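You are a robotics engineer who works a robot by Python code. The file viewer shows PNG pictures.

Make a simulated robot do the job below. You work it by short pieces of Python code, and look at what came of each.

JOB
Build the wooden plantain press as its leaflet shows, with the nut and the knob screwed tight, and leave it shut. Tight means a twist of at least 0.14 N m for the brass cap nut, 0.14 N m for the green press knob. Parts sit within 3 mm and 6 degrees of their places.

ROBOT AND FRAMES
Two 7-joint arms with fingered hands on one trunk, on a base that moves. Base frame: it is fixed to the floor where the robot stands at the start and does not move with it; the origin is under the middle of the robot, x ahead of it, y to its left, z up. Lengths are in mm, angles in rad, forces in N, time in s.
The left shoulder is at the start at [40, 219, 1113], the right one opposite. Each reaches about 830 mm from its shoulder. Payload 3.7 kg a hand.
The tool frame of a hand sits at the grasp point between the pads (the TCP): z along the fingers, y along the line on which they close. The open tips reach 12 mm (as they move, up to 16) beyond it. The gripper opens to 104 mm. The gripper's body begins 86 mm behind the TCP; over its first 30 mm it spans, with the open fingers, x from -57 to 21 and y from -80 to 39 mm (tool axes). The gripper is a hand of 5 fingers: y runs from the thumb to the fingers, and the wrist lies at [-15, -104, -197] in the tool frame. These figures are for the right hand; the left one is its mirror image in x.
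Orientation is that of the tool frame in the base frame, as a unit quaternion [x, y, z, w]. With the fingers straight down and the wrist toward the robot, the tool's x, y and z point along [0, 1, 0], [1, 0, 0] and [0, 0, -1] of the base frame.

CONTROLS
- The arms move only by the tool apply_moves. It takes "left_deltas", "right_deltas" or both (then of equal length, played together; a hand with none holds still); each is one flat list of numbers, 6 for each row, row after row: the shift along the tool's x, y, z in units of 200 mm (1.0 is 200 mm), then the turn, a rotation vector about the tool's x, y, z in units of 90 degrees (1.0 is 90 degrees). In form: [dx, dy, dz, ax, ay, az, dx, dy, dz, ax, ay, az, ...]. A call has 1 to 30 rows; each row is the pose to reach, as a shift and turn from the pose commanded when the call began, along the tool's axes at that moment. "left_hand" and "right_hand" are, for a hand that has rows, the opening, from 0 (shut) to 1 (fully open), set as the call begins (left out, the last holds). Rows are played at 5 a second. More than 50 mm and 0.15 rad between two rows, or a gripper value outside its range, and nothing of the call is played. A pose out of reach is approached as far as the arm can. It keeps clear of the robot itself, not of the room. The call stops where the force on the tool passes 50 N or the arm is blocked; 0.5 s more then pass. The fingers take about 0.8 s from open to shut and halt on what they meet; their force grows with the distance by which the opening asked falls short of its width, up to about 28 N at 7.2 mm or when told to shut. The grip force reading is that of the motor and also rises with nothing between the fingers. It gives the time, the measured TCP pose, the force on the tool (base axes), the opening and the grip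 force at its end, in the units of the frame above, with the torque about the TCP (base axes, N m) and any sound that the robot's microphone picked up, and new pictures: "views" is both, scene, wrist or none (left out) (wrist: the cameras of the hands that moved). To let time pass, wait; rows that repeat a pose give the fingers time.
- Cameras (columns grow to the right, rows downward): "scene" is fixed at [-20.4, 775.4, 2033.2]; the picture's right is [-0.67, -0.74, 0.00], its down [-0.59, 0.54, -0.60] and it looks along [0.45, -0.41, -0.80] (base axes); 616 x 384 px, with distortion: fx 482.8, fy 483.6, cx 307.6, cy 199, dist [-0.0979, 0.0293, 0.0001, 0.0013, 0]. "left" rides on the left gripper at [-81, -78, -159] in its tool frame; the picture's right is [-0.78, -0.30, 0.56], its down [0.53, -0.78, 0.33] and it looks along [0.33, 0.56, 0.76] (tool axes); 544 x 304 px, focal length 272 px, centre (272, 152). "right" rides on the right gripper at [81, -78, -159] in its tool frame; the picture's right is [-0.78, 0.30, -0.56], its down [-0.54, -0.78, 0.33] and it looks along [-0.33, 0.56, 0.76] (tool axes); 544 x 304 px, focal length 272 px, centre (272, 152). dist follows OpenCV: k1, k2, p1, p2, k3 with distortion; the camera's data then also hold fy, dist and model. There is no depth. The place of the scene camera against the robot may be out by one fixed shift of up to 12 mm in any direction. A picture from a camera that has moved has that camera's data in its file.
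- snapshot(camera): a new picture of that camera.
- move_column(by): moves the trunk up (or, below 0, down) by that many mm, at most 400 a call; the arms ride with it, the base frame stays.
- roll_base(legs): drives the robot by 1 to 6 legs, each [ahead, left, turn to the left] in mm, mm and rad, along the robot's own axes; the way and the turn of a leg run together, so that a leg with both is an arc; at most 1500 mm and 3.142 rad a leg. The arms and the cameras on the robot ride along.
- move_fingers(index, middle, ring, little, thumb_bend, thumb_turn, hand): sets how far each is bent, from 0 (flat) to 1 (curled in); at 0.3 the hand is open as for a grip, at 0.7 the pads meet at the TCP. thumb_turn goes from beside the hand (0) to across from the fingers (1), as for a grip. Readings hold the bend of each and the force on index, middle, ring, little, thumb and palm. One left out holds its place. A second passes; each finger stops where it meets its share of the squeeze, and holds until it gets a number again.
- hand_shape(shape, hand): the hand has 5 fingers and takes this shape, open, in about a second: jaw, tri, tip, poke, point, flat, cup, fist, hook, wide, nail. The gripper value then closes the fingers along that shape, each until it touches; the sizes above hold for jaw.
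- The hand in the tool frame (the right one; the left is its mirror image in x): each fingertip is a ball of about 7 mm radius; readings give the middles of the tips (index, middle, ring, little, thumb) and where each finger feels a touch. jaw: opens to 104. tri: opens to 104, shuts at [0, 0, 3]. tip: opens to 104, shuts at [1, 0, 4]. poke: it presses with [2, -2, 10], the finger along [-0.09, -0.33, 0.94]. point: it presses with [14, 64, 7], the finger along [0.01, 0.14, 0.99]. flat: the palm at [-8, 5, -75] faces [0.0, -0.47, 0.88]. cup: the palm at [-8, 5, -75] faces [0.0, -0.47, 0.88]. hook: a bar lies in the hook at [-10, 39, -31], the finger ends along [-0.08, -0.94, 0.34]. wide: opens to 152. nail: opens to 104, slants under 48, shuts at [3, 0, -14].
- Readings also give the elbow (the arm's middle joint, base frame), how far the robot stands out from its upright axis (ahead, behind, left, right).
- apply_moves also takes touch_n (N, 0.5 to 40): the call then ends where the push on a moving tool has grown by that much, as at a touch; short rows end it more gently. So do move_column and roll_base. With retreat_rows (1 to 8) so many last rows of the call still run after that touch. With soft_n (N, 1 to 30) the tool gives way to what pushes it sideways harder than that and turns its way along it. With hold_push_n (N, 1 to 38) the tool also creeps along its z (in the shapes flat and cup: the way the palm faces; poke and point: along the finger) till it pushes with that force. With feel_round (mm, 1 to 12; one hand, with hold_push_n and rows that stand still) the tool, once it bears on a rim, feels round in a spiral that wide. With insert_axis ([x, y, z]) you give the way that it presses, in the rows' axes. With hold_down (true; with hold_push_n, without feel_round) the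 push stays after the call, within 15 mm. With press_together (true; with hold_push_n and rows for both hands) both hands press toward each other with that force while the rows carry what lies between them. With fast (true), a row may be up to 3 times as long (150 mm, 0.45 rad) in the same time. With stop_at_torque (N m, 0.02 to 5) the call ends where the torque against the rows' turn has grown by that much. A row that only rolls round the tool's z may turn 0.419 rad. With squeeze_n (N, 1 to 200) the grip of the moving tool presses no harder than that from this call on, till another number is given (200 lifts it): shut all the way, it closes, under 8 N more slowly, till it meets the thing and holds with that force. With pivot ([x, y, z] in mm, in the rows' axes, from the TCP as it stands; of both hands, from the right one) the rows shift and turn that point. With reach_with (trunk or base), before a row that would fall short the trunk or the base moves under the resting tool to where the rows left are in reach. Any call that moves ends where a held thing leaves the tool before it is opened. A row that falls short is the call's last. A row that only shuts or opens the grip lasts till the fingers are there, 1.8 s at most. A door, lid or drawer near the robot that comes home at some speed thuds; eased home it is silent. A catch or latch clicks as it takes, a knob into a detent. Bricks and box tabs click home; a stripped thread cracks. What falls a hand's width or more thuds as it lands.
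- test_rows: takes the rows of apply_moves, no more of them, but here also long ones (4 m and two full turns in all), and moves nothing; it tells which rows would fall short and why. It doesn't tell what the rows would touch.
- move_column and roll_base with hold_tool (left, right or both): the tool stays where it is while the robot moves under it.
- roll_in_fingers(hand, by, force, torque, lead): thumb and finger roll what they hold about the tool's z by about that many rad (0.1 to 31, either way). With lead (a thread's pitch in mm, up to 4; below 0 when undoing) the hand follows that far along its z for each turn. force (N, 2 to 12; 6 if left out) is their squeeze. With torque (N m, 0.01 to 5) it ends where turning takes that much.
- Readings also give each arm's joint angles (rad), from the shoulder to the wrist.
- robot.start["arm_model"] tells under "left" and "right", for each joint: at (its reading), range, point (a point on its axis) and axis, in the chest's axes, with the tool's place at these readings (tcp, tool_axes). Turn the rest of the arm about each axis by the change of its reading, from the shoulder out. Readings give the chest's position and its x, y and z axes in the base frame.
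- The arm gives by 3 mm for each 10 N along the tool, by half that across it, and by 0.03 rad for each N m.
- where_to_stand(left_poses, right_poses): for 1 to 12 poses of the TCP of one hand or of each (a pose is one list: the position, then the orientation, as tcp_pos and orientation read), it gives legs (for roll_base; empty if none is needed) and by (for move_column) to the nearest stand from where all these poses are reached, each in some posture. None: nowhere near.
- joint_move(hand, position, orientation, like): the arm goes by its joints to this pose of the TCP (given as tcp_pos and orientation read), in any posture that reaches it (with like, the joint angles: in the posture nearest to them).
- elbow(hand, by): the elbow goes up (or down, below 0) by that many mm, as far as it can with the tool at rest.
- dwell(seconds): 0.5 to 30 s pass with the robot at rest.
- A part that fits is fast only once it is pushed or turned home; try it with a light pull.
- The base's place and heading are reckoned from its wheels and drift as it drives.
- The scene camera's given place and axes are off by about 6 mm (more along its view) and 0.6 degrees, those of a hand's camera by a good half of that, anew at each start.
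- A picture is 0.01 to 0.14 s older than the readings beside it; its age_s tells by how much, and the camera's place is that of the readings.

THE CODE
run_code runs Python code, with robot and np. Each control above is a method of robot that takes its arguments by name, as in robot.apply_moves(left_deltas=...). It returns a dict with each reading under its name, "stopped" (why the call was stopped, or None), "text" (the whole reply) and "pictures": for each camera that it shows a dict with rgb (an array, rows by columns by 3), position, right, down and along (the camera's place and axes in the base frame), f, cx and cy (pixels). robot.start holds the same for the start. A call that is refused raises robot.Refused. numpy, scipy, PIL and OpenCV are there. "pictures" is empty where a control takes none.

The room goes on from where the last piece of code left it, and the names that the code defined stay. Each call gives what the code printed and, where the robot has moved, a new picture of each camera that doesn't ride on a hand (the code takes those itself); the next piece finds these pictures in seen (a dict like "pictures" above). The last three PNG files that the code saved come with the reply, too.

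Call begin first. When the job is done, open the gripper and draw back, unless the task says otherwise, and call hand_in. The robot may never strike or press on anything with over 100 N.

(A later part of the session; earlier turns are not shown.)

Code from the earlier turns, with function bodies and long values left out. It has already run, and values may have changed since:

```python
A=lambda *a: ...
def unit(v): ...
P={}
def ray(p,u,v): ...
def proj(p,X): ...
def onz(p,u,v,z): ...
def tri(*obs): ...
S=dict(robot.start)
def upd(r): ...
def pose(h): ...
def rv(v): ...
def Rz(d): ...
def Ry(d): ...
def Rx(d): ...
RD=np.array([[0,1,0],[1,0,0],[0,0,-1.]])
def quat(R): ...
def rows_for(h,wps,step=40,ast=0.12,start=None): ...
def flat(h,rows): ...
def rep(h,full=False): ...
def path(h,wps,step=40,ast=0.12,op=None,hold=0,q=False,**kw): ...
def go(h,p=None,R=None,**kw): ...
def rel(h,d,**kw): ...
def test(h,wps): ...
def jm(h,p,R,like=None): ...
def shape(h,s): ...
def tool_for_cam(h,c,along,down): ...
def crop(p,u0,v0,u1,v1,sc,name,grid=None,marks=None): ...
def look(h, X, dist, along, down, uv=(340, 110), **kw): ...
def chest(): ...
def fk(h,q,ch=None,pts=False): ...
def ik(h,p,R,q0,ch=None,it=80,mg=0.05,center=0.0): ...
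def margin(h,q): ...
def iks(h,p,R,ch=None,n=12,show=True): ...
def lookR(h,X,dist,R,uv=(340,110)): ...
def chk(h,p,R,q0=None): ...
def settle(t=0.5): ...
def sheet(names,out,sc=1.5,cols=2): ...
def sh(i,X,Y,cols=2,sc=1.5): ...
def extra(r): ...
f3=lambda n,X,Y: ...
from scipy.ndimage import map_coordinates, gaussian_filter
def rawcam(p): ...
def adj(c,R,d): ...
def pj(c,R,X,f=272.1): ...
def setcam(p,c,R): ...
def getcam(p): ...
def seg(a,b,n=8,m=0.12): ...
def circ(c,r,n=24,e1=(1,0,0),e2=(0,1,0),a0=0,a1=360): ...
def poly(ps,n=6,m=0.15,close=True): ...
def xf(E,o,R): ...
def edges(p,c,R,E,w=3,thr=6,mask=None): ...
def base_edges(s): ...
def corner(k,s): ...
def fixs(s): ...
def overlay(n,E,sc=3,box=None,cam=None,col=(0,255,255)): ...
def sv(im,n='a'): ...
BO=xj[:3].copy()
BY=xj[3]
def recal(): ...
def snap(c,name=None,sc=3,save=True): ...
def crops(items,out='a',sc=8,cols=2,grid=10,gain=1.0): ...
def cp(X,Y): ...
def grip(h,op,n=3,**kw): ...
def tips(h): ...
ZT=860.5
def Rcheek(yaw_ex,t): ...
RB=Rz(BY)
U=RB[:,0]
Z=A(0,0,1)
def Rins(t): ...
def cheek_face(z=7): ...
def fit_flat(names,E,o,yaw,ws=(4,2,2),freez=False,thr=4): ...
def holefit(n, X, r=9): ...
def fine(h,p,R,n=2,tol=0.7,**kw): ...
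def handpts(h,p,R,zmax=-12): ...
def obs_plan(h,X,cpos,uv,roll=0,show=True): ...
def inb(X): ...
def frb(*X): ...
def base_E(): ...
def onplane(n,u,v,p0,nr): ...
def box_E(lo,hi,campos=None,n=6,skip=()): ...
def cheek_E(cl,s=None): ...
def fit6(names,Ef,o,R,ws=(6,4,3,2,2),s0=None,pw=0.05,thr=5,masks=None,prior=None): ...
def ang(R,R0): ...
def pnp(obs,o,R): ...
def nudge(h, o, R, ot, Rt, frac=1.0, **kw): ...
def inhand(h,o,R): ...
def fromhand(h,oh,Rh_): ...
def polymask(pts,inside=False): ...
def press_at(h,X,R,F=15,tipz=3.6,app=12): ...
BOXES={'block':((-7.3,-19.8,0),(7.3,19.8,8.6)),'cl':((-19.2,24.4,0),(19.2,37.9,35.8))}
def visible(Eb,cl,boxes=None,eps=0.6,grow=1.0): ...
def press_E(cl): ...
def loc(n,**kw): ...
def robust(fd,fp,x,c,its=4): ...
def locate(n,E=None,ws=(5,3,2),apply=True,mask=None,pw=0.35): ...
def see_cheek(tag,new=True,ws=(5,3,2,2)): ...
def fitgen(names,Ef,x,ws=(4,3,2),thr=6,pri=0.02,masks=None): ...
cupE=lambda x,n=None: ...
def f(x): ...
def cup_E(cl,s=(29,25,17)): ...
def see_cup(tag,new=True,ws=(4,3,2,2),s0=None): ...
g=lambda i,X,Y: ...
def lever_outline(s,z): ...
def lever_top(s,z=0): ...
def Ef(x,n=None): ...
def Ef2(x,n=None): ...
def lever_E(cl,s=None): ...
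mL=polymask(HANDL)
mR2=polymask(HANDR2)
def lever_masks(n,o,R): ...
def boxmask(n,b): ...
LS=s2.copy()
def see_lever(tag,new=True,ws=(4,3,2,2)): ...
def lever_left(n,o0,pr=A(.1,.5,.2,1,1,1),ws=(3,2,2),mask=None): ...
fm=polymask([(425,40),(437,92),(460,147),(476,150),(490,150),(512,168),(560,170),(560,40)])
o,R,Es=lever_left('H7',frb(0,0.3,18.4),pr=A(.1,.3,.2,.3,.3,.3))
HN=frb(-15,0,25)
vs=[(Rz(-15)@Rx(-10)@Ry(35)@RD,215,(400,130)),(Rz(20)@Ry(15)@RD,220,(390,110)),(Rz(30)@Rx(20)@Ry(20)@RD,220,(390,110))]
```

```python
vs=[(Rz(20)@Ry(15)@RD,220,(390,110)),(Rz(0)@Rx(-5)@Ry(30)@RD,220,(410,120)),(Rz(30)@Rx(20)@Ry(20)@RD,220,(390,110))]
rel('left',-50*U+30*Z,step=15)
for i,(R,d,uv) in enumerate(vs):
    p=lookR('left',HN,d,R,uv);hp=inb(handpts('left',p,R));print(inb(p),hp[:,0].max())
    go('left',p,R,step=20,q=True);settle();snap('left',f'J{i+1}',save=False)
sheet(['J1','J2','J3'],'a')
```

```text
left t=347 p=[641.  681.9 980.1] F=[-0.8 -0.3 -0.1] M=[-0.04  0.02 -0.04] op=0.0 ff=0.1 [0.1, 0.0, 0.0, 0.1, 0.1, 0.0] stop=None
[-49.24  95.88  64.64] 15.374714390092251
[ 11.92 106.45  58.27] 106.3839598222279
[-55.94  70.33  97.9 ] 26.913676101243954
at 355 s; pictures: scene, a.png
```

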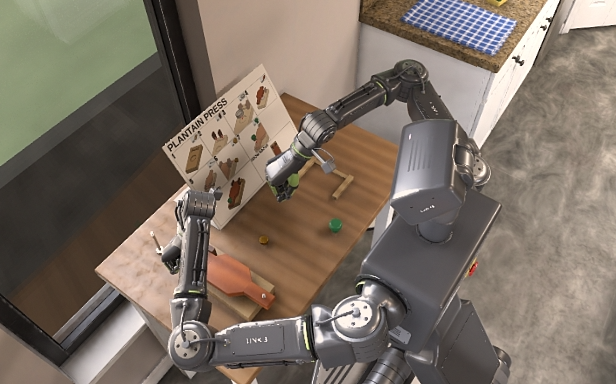

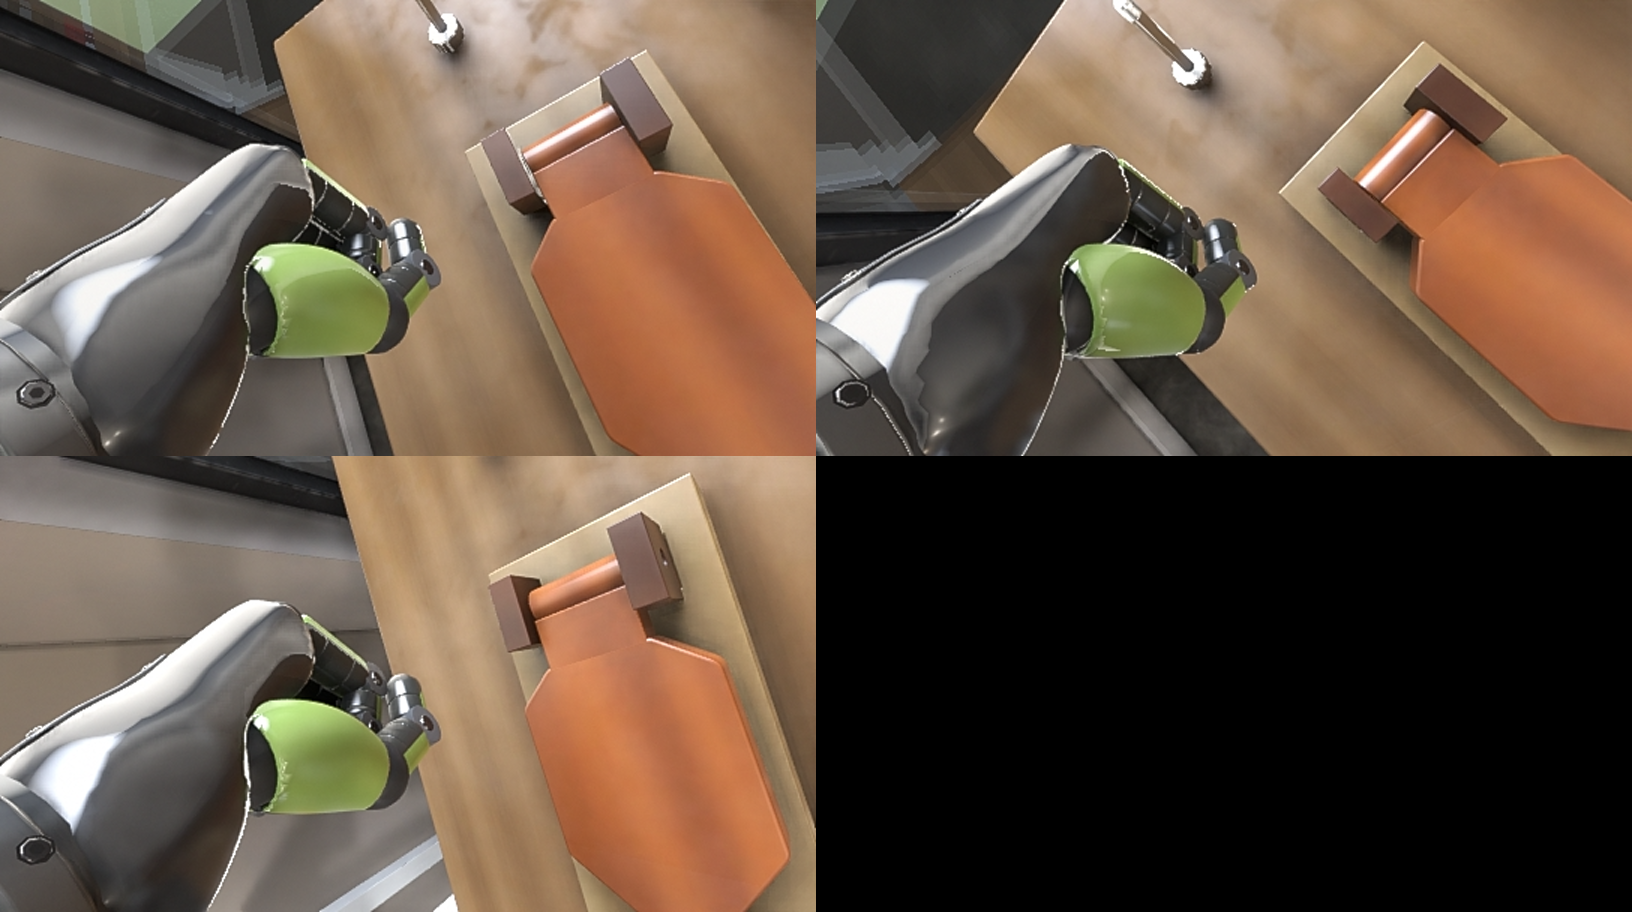

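```python
BOXES.update(lt=((-32,-24,8.6),(10,24,28.5)),lb=((-132,-46,8.6),(-48,46,28.5)),lb2=((-162,-34,8.6),(-36,34,28.5)),lh=((-237,-18,8.6),(-150,18,28.5)),cup=((-120,-29,0),(-61,29,8.6)))
def press_E(cl):
    E=[base_E()]
    E[0]=E[0][~np.any([((E[0][:,:3]>A(lo)-1.2)&(E[0][:,:3]<A(hi)+1.2)).all(1) for lo,hi in BOXES.values()],0)]
    for k in ('cl','cr'): E.append(box_E(*BOXES[k],cl,9))
    E=np.vstack(E);return E[visible(E,cl)]
def barrel_sil(cl,rb):
    d=np.hypot(cl[0],cl[2]);a=np.arctan2(cl[2],cl[0]);b=np.arccos(rb/d);t=a-b
    return seg((rb*np.cos(t),-22,rb*np.sin(t)),(rb*np.cos(t),22,rb*np.sin(t)),14,0.05)
def lever_E2(cl,s=None):
    s=LS if s is None else s
    E=lever_E(cl,s)[:-28];E=np.vstack([E,barrel_sil(cl,s[9])])
    E0=np.vstack([lever_E(cl,LS)[:-28],barrel_sil(cl,LS[9])]);E0[:,2]+=18.6
    return E[visible(E0,cl+A(0,0,18.6),[BOXES['cl'],BOXES['cr']])]
for n in ('J1','J2','J3','H7'): loc(n,mask=mL,ws=(7,5,3,2))
o,R,s,Es=fit6(['J1','J2','J3','H7'],lever_E2,frb(-1.5,0,18.6),RB,ws=(3,2,2,1.5),prior=A(.1,.1,.1,.1,.1,.1),thr=4,s0=LS.copy())
print(inb(o),ang(R,RB),s)
crops([(n,*pj(*getcam(n),frb(-15,0,25))[0],70,56,np.vstack([E,xf(press_E(inb(getcam(n)[0])),BO,RB)])) for n,E in zip(('J1','J2','J3','H7'),Es)],sc=6,gain=1.2)
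```

```text
locate J1 [-0.08 -0.5   0.34  0.7  -0.3  -1.21] med 0.17 inl 147/181 origin shift [-1.5   0.08 -0.11]
locate J2 [ 0.72 -2.22  0.2  -0.61 -0.4   0.24] med 0.29 inl 107/171 origin shift [-0.92  1.43  0.59]
locate J3 [ 0.64 -1.71 -0.57  2.41 -1.28  2.36] med 0.23 inl 111/165 origin shift [-2.54  1.08  0.02]
locate H7 [ 0.48 -2.13 -0.14 -1.51  0.19 -0.85] med 0.18 inl 118/136 origin shift [ 0.89  0.93 -0.66]
fit6 [   0.99   -0.64    0.93   -0.31    0.05    0.26   23.01  -30.87  -50.11   44.76 -128.94 -160.08   16.62 -235.29    9.14    7.66    5.11] med 0.25 inl 162/215
[-0.67 -0.84 19.53] [-0.56  0.22  0.49] [  23.01  -30.87  -50.11   44.76 -128.94 -160.08   16.62 -235.29    9.14    7.66    5.11]
at 355 s; pictures: a.png
```

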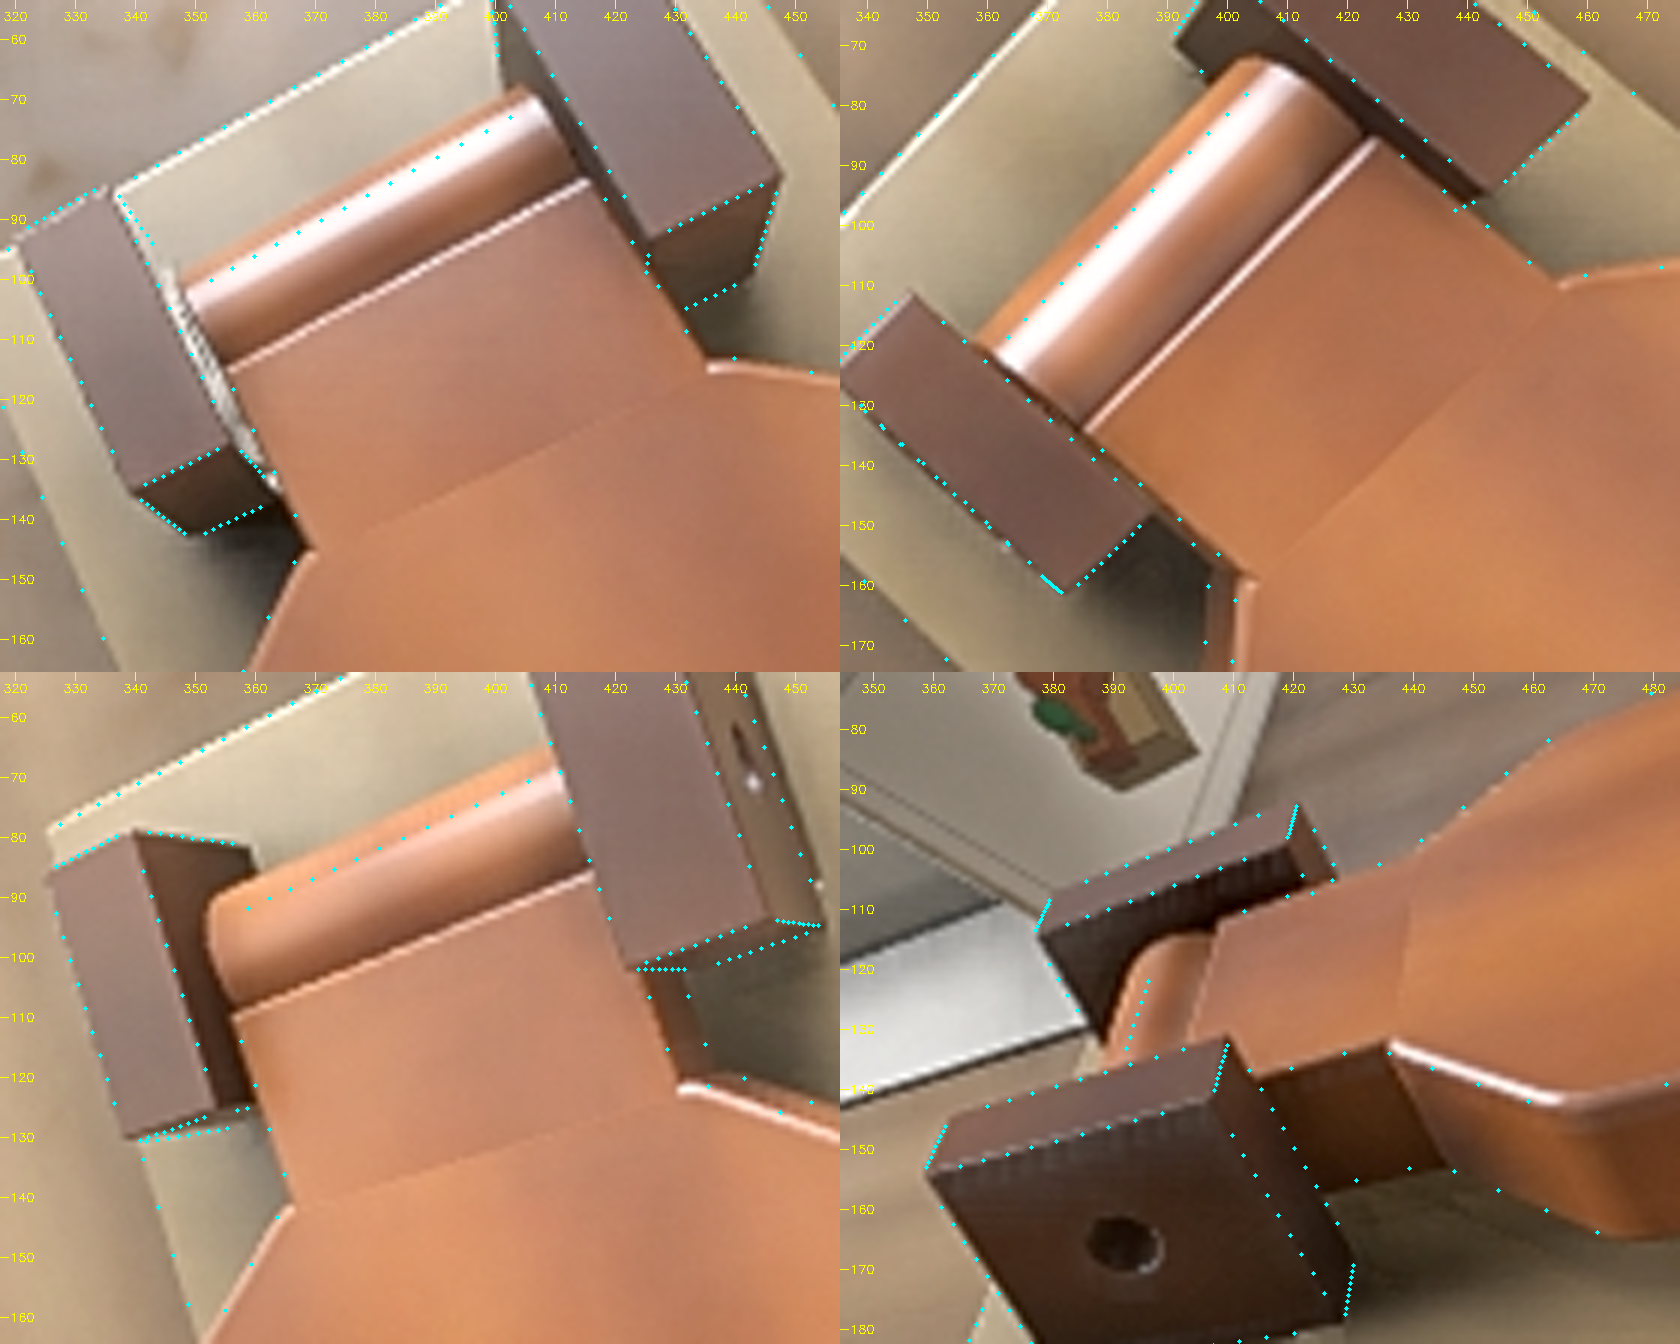

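```python
def sil_meas(n,rb=9.4,o=(-0.7,-0.8,19.3)):
    cl=inb(getcam(n)[0])-A(o);E=xf(barrel_sil(cl,rb),frb(*o),RB);c,Rc=getcam(n)
    uv=pj(c,Rc,E[:,:3]);t=unit(uv[-1]-uv[0]);nn=A(-t[1],t[0]);s=np.arange(-4,4.01,0.25)
    im=P[n]['rgb'].astype(float);red=(im[...,0]-im[...,1])/(im.sum(2)+30)
    Q=uv[2:-2,None]+nn*s[None,:,None];pr=map_coordinates(red,[Q[...,1],Q[...,0]],order=1).mean(0)
    print(n,(pr*1000).round().astype(int))
    u2=pj(c,Rc,E[:,:3]+U)[7]-uv[7];z2=pj(c,Rc,E[:,:3]+Z)[7]-uv[7];print('   px per mm u %.2f z %.2f'%(u2@nn,z2@nn))
for n in ('J1','J2','J3'): sil_meas(n)
for n in ('O6','V5','H1','O13','U4','G4','J3'):
    if n in('U4','G4'): loc(n,mask=mR2,ws=(7,5,3,2))
hx=fitgen(['O6','V5','H1','H7'],lambda x,n:xf(circ((x[0],37.8,x[1]),x[2],20,(1,0,0),(0,0,1)),BO,RB),[0,18.6,4.4],ws=(2,2),thr=4)
hx2=fitgen(['O13','H1'],lambda x,n:xf(circ((x[0],-24.3,x[1]),x[2],20,(1,0,0),(0,0,1)),BO,RB),[0,18.6,4.4],ws=(2,2),thr=4)
crops([(n,*pj(*getcam(n),frb(0,w,18.6))[0],20,20,xf(circ((0,w,18.6),4.4,20,(1,0,0),(0,0,1)),BO,RB)) for n,w in (('O6',37.8),('V5',37.8),('H1',37.8),('H1',-24.3),('O13',-24.3),('J3',-37.8))],sc=12,cols=3,gain=1.8)
```

```text
J1 [ 10   8   6   5   5   7   9  12  18  30  42  56  71  85  96 105 111 114 111 107 102  94  85  75  66  57  49  43  38  34  31  29  28]
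   px per mm u 1.21 z 0.48
J2 [  5  10  16  24  36  51  68  86 104 122 138 151 161 170 176 179 181 180 178 174 168 160 151 141 132 124 115 105  95  85  76  67  61]
   px per mm u 1.34 z 0.01
J3 [ 99  99 101 104 108 113 120 126 132 136 140 141 142 142 142 141 139 137 134 130 125 119 112 104  96  88  79  71  63  56  50  45  41]
   px per mm u 1.30 z 0.27
locate U4 [-2.03 -0.23 -2.11  0.74  0.32 -0.8 ] med 0.17 inl 95/113 origin shift [ 3.06 -1.41 -1.26]
locate G4 [ 0.35 -0.26 -0.43  0.38 -0.22  0.19] med 0.36 inl 54/82 origin shift [ 0.5 -0.3 -0.8]
fitgen [ 0.28 19.26  4.1 ] med 0.33 inl 60/77
fitgen [-0.06 18.5   4.48] med 0.31 inl 27/34
at 355 s; pictures: a.png
```

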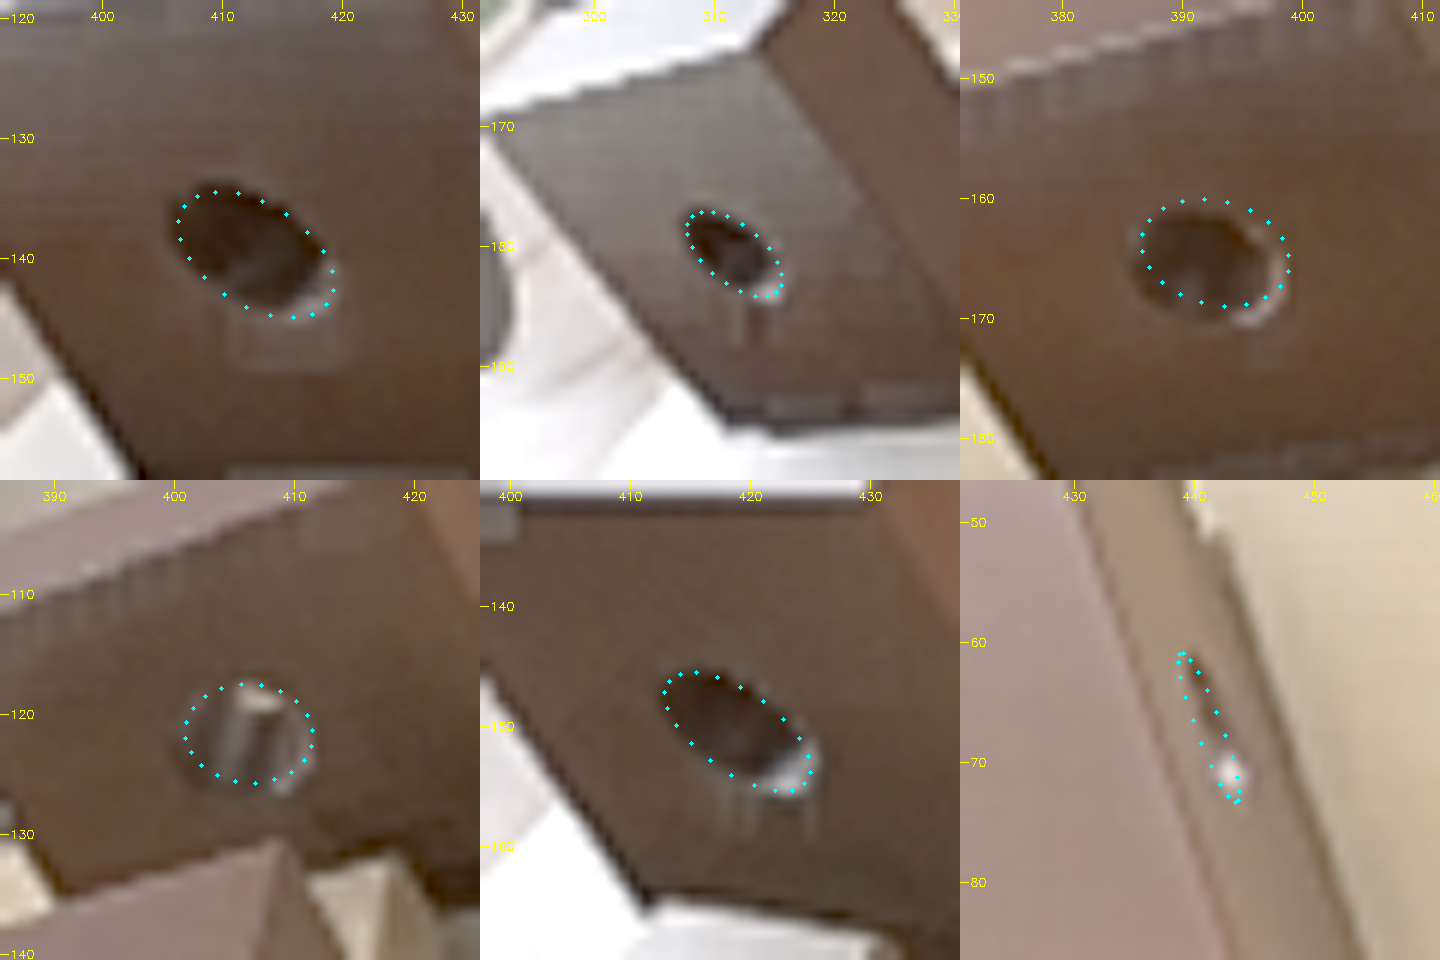

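```python
for n in ('H1',): loc(n,mask=mL)
bx=A(789,643,0)
ns=('O1','B3','R3','R5','J2','C14')
crops([(n,*pj(*getcam(n),bx+Z*(ZT+(50 if n in('O1','B3','R5') else 20)))[0],52,52) for n in ns],sc=5,cols=3,gain=0.8)
crops([('O1',331,172,20,20),('O1',286,112,20,20),('H1',296,216,20,20),('R3',273,34,20,20),('J2',250,46,20,20),('C14',306,90,20,20)],out='b',sc=13,cols=3,gain=0.7,grid=5)
```

```text
locate H1 [ 0.8  -1.96 -0.14 -1.19 -0.2  -0.75] med 0.20 inl 124/149 origin shift [ 0.8   1.06 -0.64]
at 355 s; pictures: a.png, b.png
```

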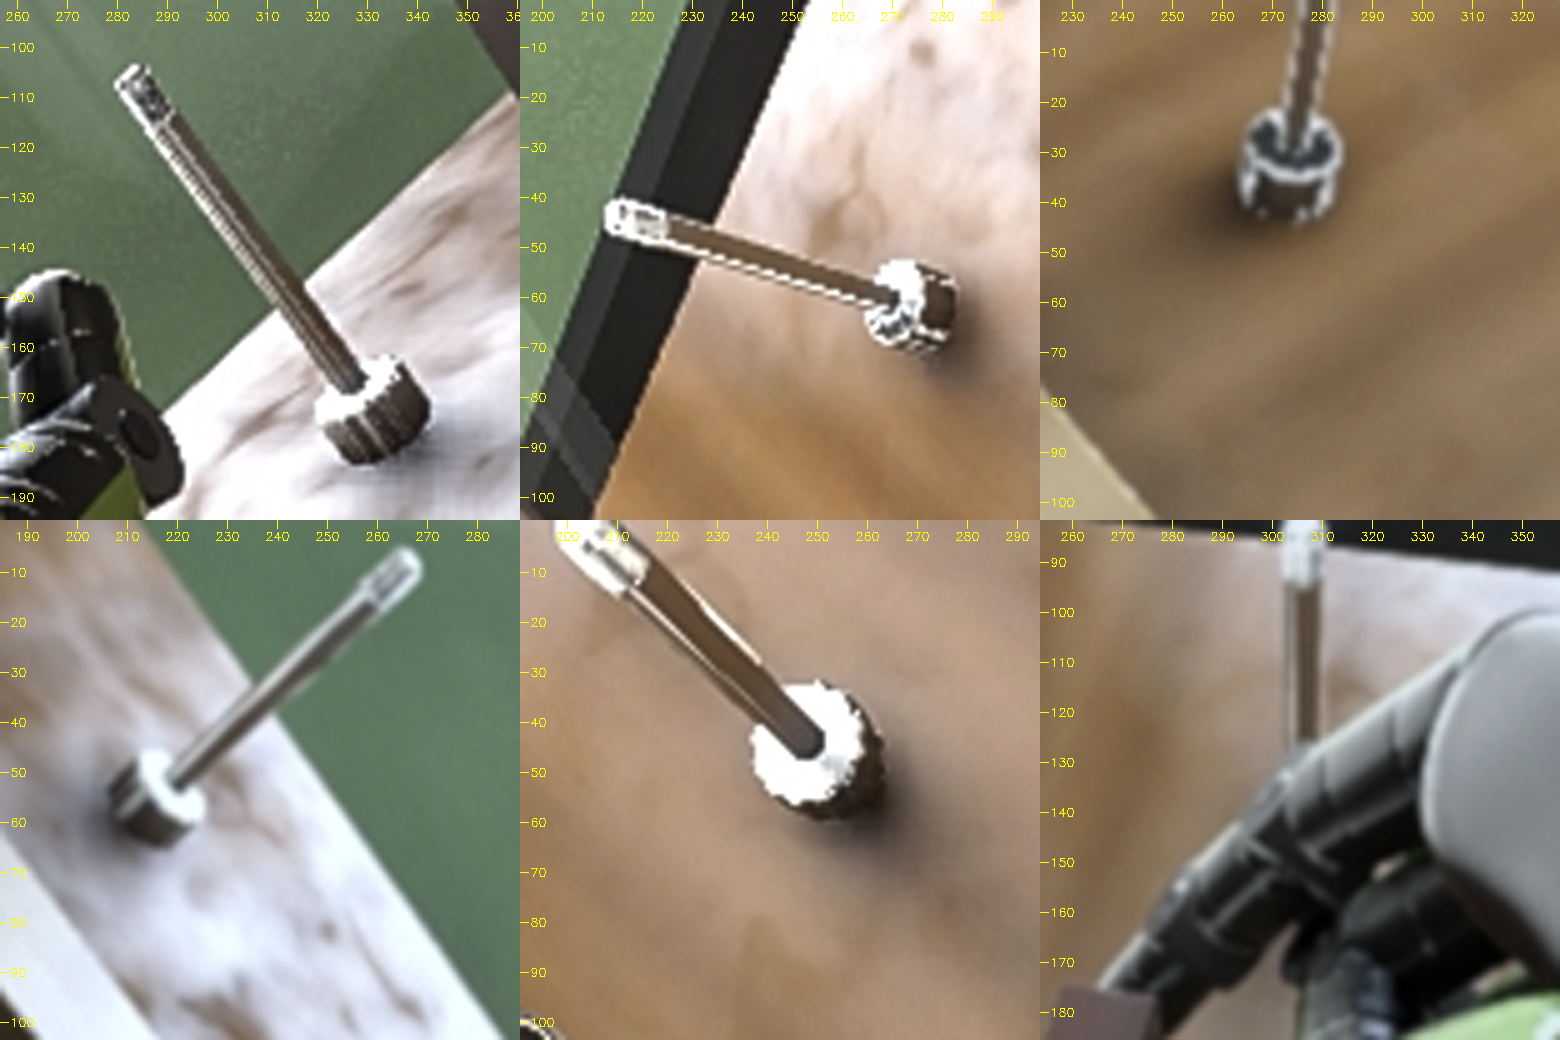

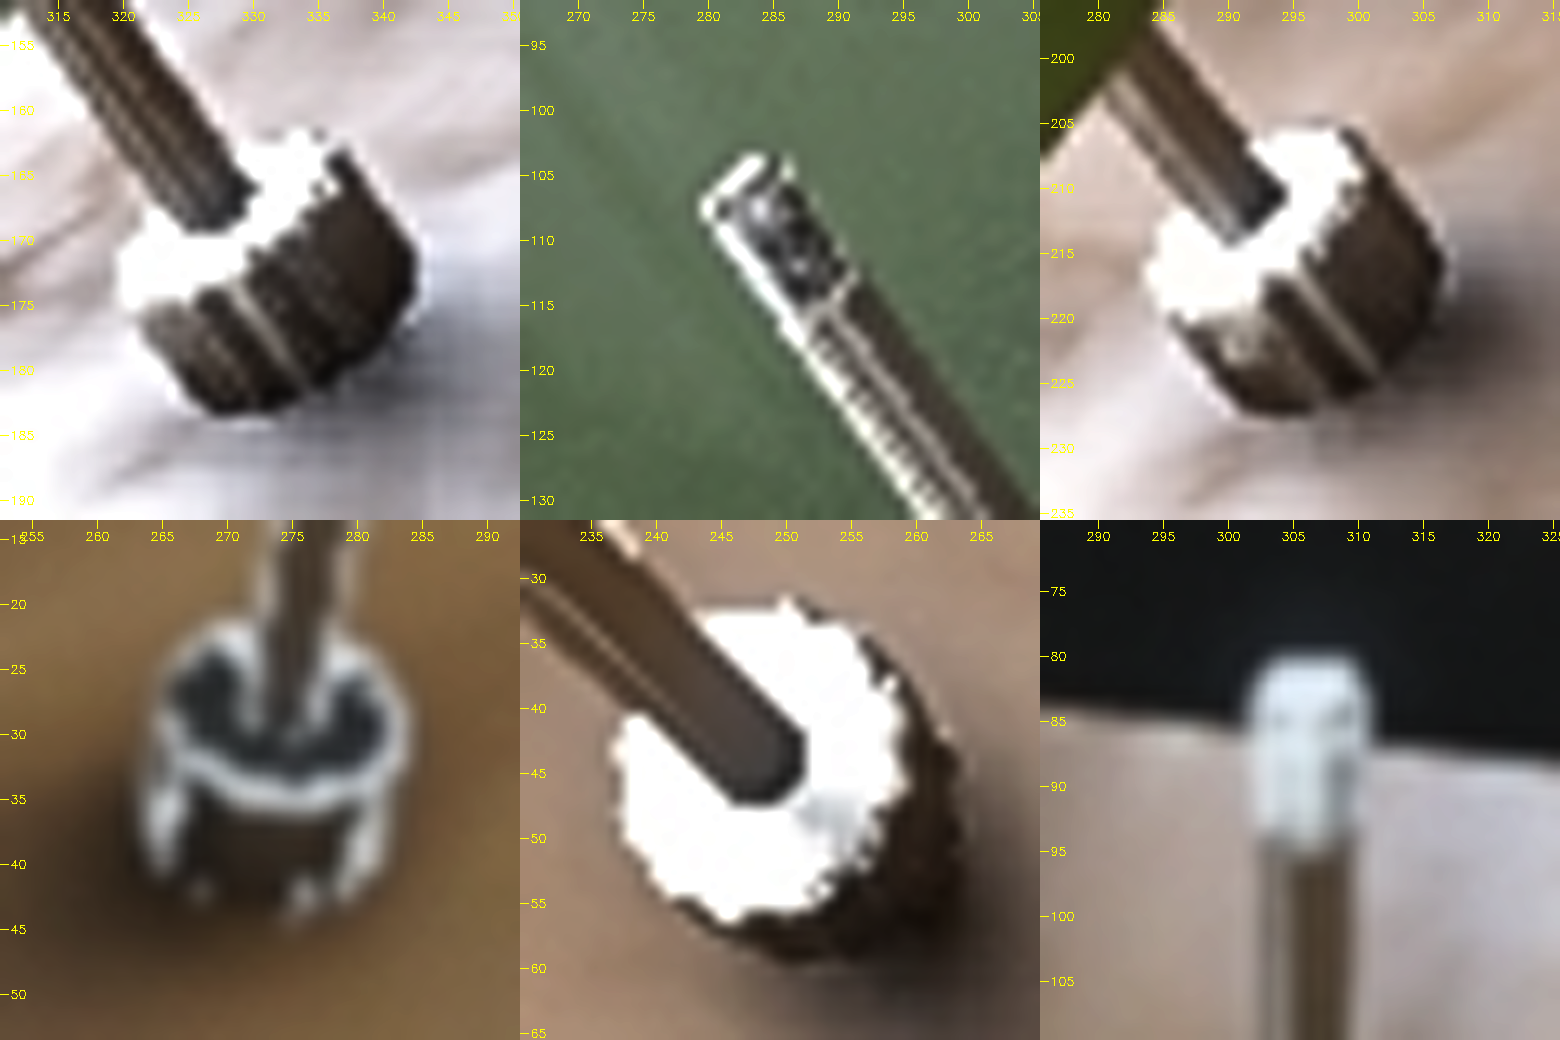

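```python
Xt,e=tri(('O1',282.3,105.5),('B3',213.6+1.2,43.8),('R5',266.3,8),('C14',306.2,82));print('tip',Xt,inb(Xt),e)
Xh,e=tri(('O1',327.2,167.5),('H1',291.3,212.3),('R3',274,29),('J2',248.2,44.2));print('head top',Xh,inb(Xh),e)
def cyl_sil(a,b,r,c,n=8):
    a=A(a);b=A(b);ax=unit(b-a);s=unit(np.cross(ax,c-a));return np.vstack([seg(a+g*r*s,b+g*r*s,n,0.1) for g in (1,-1)])
def boltE(x,n):
    c=getcam(n)[0];o=A(x[0],x[1],0)
    return np.vstack([cyl_sil(o+Z*(ZT+20),o+Z*(ZT+88),x[2],c,14),cyl_sil(o+Z*(ZT+1),o+Z*(ZT+13),x[3],c,5)])
xb=fitgen(['O1','O6','B3','R5','H1','J2'],boltE,[Xh[0],Xh[1],3.5,11],ws=(2,2))
Xs,e=tri(('O1',289.2,114.8),('B3',224,45.8),('R5',258,15),('C14',306.2,93.5));print('thread start',Xs,e)
print('table leg/corners',onz(*f3('I7',400,46),ZT),inb(onz(*f3('I7',400,46),ZT)))
for q in [(225,720),(160,640),(20,567),(255,880)]:
    print('robot base rim',[((onz(*f3('U4',*q),z)-A(177.7,272,0))@RB).round() for z in (150,250)])
```

```text
tip [787.28 642.61 962.21] [136.27  37.41  72.88] [0.64 0.37 0.28 0.29]
head top [787.57 642.65 873.48] [136.56  37.39 -15.86] [1.19 1.36 1.56 0.93]
fitgen [789.65 642.89   3.65  11.46] med 0.58 inl 94/179
thread start [786.66 642.29 949.38] [1.09 0.92 0.59 1.06]
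table leg/corners [330.93 691.74 860.5 ] [-298.59  184.29  -28.84]
robot base rim [array([246.,  79., 150.]), array([244.,  70., 250.])]
robot base rim [array([211., 160., 150.]), array([213., 142., 250.])]
robot base rim [array([130., 244., 150.]), array([141., 217., 250.])]
robot base rim [array([248., -58., 150.]), array([246., -51., 250.])]
at 355 s; pictures: none, as the robot has not moved
```

```python
BOLT=A(787.6,642.7,0)
def Rside(yaw,pitch=0):
    z=Rz(BY+yaw)@A(1,0,0);x=-Z;y=np.cross(z,x);R=np.stack([x,y,z],1)
    return R@Ry(pitch)
for yaw in (-30,-45,-60,-75):
    R=Rside(yaw);p=BOLT+Z*(ZT+66);print(yaw);s=iks('left',p,R,n=8);print('   wrist',inb(p+R@A(15,-104,-197)))
Rbi=Rz(BY)@RD
print('ins');iks('left',frb(0,80,22),Rbi,n=6);print(S['left_joint angles'])
```

```text
-30
  q [ 0.43  0.44 -0.55  1.38  2.13  0.53  0.02] m 0.73 elb [278. 646. 931.] wr [568. 602. 912.]
  q [ 0.99  0.7  -1.6   1.38 -0.73 -0.99 -2.57] m 0.43 elb [ 341.  726. 1051.] wr [568. 602. 912.]
  q [ 0.32 -0.06  0.15  1.38 -0.05 -0.12  1.52] m 0.34 elb [292. 505. 896.] wr [568. 602. 912.]
  q [ 0.34 -0.14  0.26  1.38  0.5  -0.14  0.86] m 0.26 elb [300. 483. 900.] wr [568. 602. 912.]
  q [ 0.34 -0.15  0.27  1.38 -2.58  0.15 -2.36] m 0.25 elb [302. 480. 900.] wr [568. 602. 912.]
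   wrist [-86.01  45.86  22.16]
-45
  q [ 0.49  0.58 -0.64  1.3   1.84  0.24  0.48] m 0.98 elb [276. 685. 958.] wr [565. 661. 912.]
  q [ 0.37  0.36 -0.24  1.3   0.66 -0.04  1.33] m 0.76 elb [274. 627. 919.] wr [565. 661. 912.]
  q [ 0.37  0.34 -0.21  1.3  -2.16  0.06 -2.16] m 0.70 elb [274. 621. 917.] wr [565. 660. 912.]
  q [ 0.88  0.77 -1.39  1.3  -1.12 -0.6  -2.33] m 0.67 elb [ 312.  737. 1039.] wr [565. 660. 912.]
  q [ 0.35  0.23 -0.05  1.3   1.29 -0.17  0.51] m 0.63 elb [280. 590. 907.] wr [565. 661. 912.]
   wrist [-76.24 103.19  22.16]
-60
  q [ 0.8   0.75 -1.16  1.11  0.96  0.38  1.74] m 1.08 elb [ 307.  731. 1025.] wr [577. 717. 912.]
  q [ 0.49  0.11  0.3   1.11  1.49 -0.71  0.05] m 0.51 elb [324. 570. 921.] wr [577. 718. 912.]
   wrist [-51.97 156.04  22.16]
-75
  q [ 1.04  0.67 -1.56  0.75  0.62  0.75  2.32] m 0.68 elb [ 355.  720. 1059.] wr [604. 769. 912.]
  q [ 0.69  0.21  0.32  0.75  1.59 -1.03 -0.13] m 0.61 elb [363. 611. 963.] wr [604. 769. 912.]
   wrist [-14.84 200.8   22.16]
ins
  q [ 0.98  0.99 -1.06  1.82  0.81 -1.18  0.82] m 0.69 elb [ 278.  778. 1092.] wr [ 540.  647. 1109.]
  q [ 1.34  1.04 -1.54  1.82 -2.26  1.02 -2.16] m 0.61 elb [ 287.  789. 1151.] wr [ 540.  647. 1109.]
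[1.309, 0.716, -1.168, 1.717, 0.963, -2.025, 1.051]
at 355 s; pictures: none, as the robot has not moved
```

```python
Rbg=Rside(-66,6);pg=BOLT+Z*(ZT+62)-3.0*Rbg[:,2]
qg=chk('left',pg,Rbg,A(0.85,0.75,-1.25,1.0,0.9,0.45,1.8))
pre=pg-70*Rside(-66)[:,2]
qp=chk('left',pre+110*Z,Rbg,qg);chk('left',pre,Rbg,qg)
go('left',frb(-40,130,170),Rz(15)@Ry(5)@RD,step=25)
q0=A(S['left_joint angles']);print(q0)
for t in np.linspace(0,1,7):
    p,R=fk('left',q0+(qp-q0)*t);hp=inb(handpts('left',p,R,10));print(inb(p),'zmin %.0f umax %.0f'%(hp[:,2].min(),hp[:,0].max()))
```

```text
chk [786. 645. 923.] e 0.000 q [ 0.97  0.79 -1.41  1.06  0.8   0.41  1.99] m 1.01 elb [ 321.  743. 1059.] wr [584. 742. 929.]
  chk [ 744.  701. 1033.] e 0.000 q [ 1.25  1.09 -1.61  1.35  0.77  0.34  2.19] m 0.81 elb [ 267.  794. 1139.] wr [ 543.  798. 1039.]
  chk [744. 701. 923.] e 0.000 q [ 0.95  0.92 -1.44  1.07  0.7   0.52  2.12] m 0.88 elb [ 288.  766. 1071.] wr [543. 798. 929.]
left t=356 p=[ 594.3  697.1 1059. ] F=[-0.4 -0.6  0.6] M=[-0.02  0.05  0.02] op=0.0 ff=0.0 [0.0, 0.0, 0.0, 0.1, 0.0, 0.1] stop=None
[ 1.31  1.13 -0.99  1.88  1.19 -1.51  0.71]
[-40.27 130.28 171.19] zmin 166 umax 5
[ 18.61 116.62 158.34] zmin 144 umax 57
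[ 67.68 110.27 151.85] zmin 123 umax 106
[102.94 108.33 149.68] zmin 111 umax 140
[121.7  107.76 149.33] zmin 104 umax 156
[122.79 106.62 148.23] zmin 102 umax 156
[106.54 104.84 144.36] zmin 99 umax 140
at 356 s; pictures: scene
```

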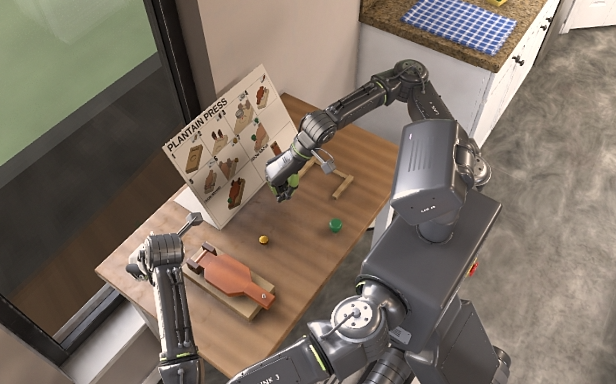

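```python
jm('left',pre+130*Z,Rbg,like=qp);rep('left',True)
shape('left','tri');grip('left',0.36,n=4)
go('left',pre+25*Z,Rbg,step=15,touch_n=5);rep('left',True)
settle();snap('left','K1');snap('right','K1r')
```

```text
left t=359 p=[ 745.   701.7 1052.4] F=[-0.2  0.1  0.7] M=[-0.01 -0.02  0.05] op=0.0 ff=0.1 [0.1, 0.1, 0.0, 0.0, 0.0, 0.1] stop=None
left t=359 p=[ 745.   701.7 1052.4] F=[-0.2  0.1  0.7] M=[-0.01 -0.02  0.05] op=0.0 ff=0.1 [0.1, 0.1, 0.0, 0.0, 0.0, 0.1] stop=None
  R cols [[-0.062, 0.083, -0.995], [0.802, 0.598, -0.0], [0.595, -0.797, -0.104]] 
  q [1.299, 1.114, -1.611, 1.386, 0.73, 0.295, 2.239] elb [261.0, 796.5, 1150.1] 
  tips [[-6.0, -5.0, -57.8], [9.4, -6.8, -58.2], [25.2, -10.6, -63.0], [36.8, -10.3, -67.2], [-20.9, 18.2, -21.1]]
left t=367 p=[743.2 703.3 947.9] F=[-0.9  0.4 -0.6] M=[-0.02  0.01  0.  ] op=37.4 ff=0.1 [0.0, 0.1, 0.1, 0.0, 0.0, 0.0] stop=None
left t=367 p=[743.2 703.3 947.9] F=[-0.9  0.4 -0.6] M=[-0.02  0.01  0.  ] op=37.4 ff=0.1 [0.0, 0.1, 0.1, 0.0, 0.0, 0.0] stop=None
  R cols [[-0.059, 0.077, -0.995], [0.806, 0.592, -0.002], [0.589, -0.802, -0.097]] 
  q [1.037, 0.967, -1.529, 1.143, 0.784, 0.499, 2.093] elb [283.3, 773.7, 1094.2] 
  tips [[-9.4, 25.9, 3.6], [8.6, 25.9, 3.8], [25.6, -7.4, -54.8], [36.9, -8.4, -62.4], [-0.4, -26.0, 3.5]]
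at 368 s; pictures: scene, K1.png, K1r.png
```

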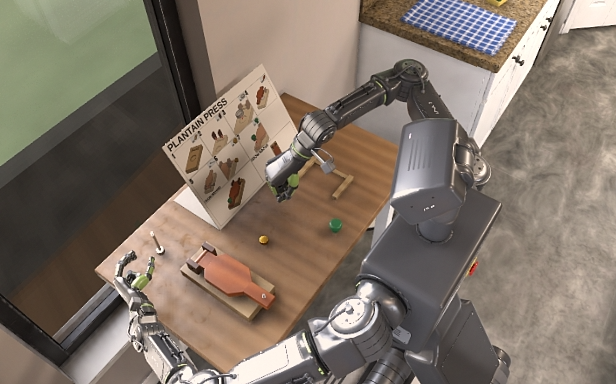

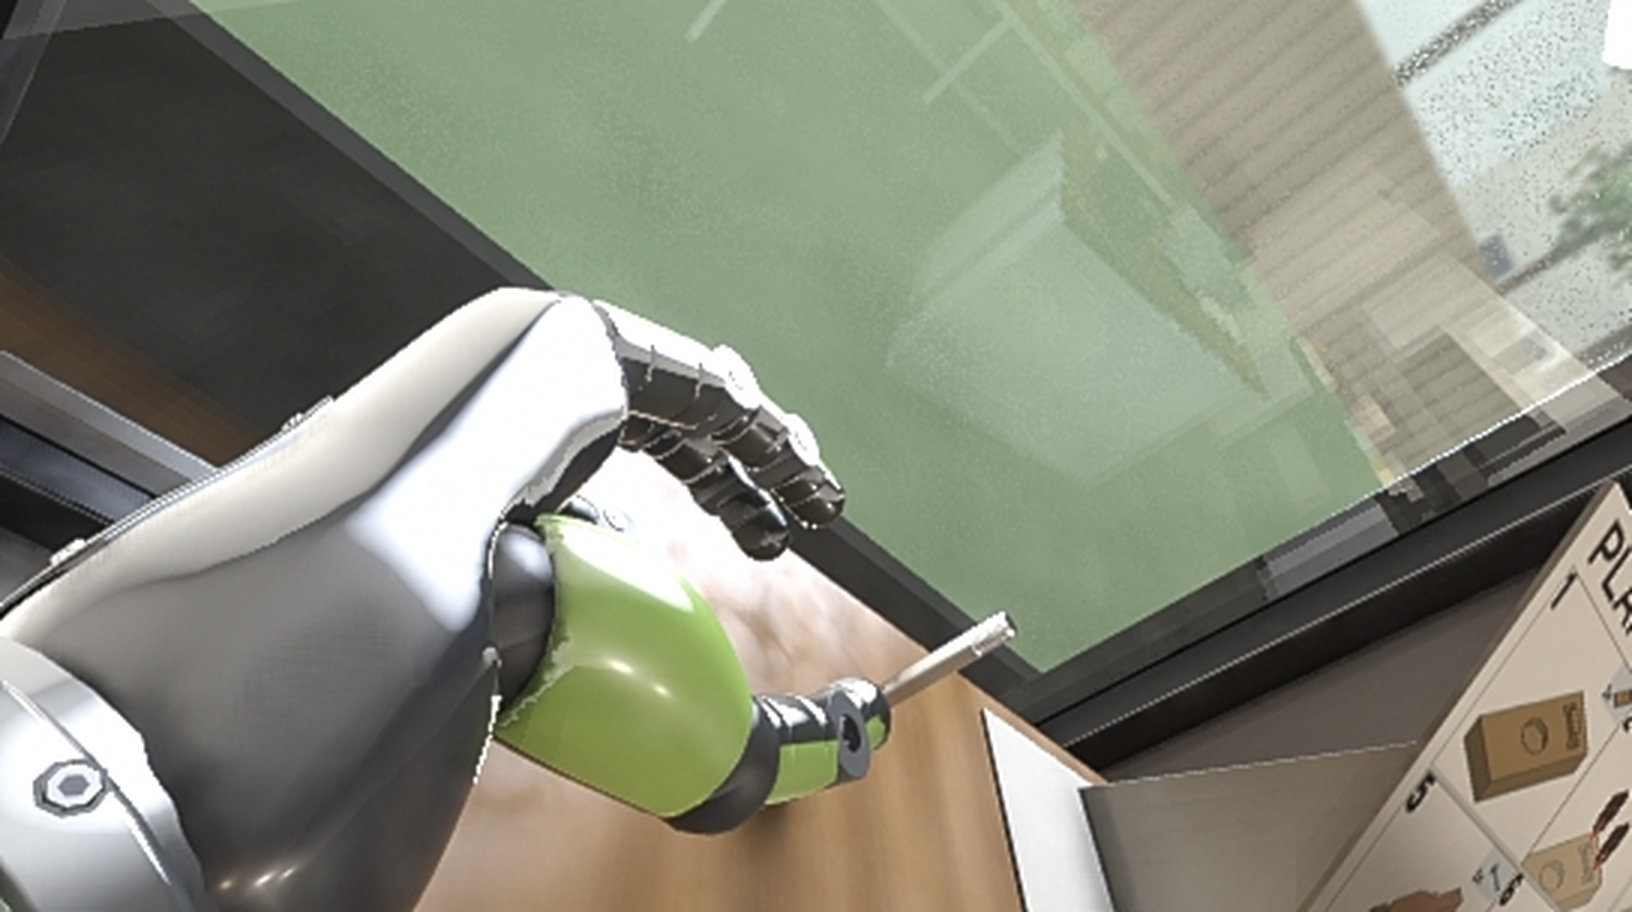

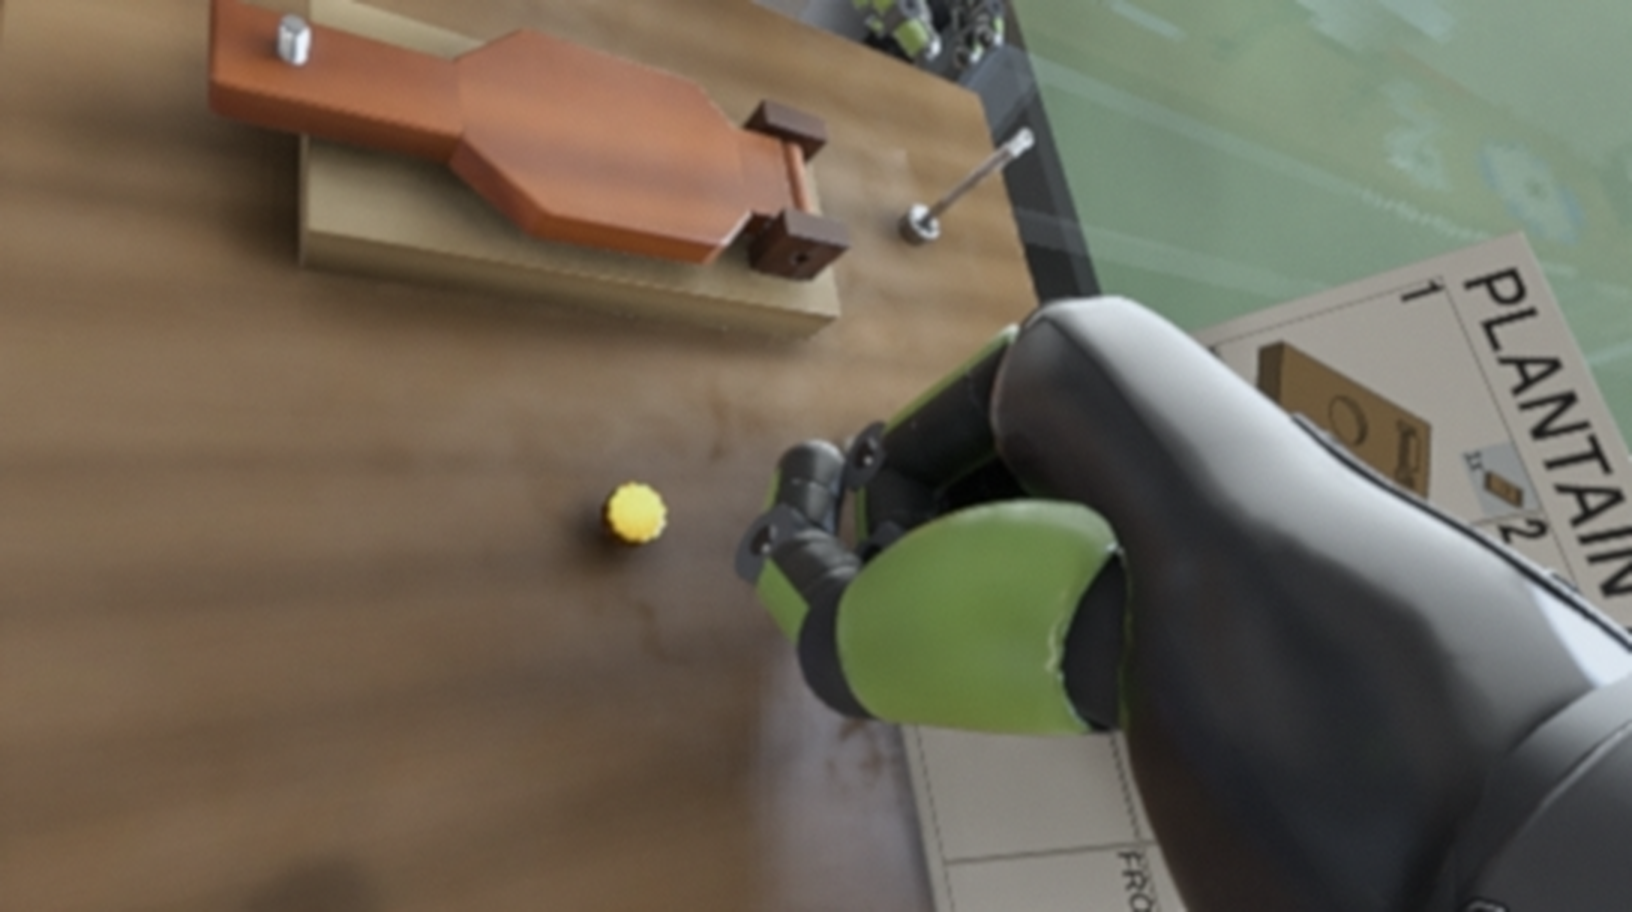

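```python
def leafdist(pts):
    b=inb(pts);d=(43+0.6*(b[:,2]+29)-b[:,0])/1.166;dw=np.maximum(b[:,1]+108,0)
    return np.hypot(np.maximum(d,0),dw).min()
OR=obs_plan('right',frb(115,70,25),frb(-120,-90,120),(150,130),-25);print(inb(OR[0]),leafdist(handpts('right',*OR)),inb(handpts('right',*OR)).min(0))
go('right',*OR,step=20)
Xl=onz(*f3('K1',1005,622),961);print('tip by left cam',Xl,inb(Xl))
go('left',pre,Rbg,step=4,touch_n=3);settle()
snap('right','K2r');snap('left','K2',save=False)
```

```text
chk [740. 517. 944.] e 0.000 q [ 0.77  0.14 -1.06  1.47 -0.29 -0.59  1.12] m 0.55 elb [489.  88. 971.] wr [ 595.  359. 1008.]
     zmin 922 bolt 117 target 151
[ 63.02 -74.88  54.29] 14.851345582942821 [-119.6  -197.36   32.21]
right t=371 p=[741.9 517.5 945.1] F=[ 0.  -0.3 -0.1] M=[ 0.01 -0.02 -0.03] op=0.0 ff=0.1 [0.0, 0.0, 0.1, 0.1, 0.0, 0.0] stop=None
tip by left cam [784.75 643.5  961.  ] [133.99  38.83  71.66]
left t=373 p=[744.8 697.6 922.7] F=[0.  0.2 0.3] M=[-0.01  0.01  0.02] op=37.4 ff=0.0 [0.0, 0.0, 0.0, 0.0, 0.0, 0.0] stop=None
at 373 s; pictures: scene, K2r.png
```

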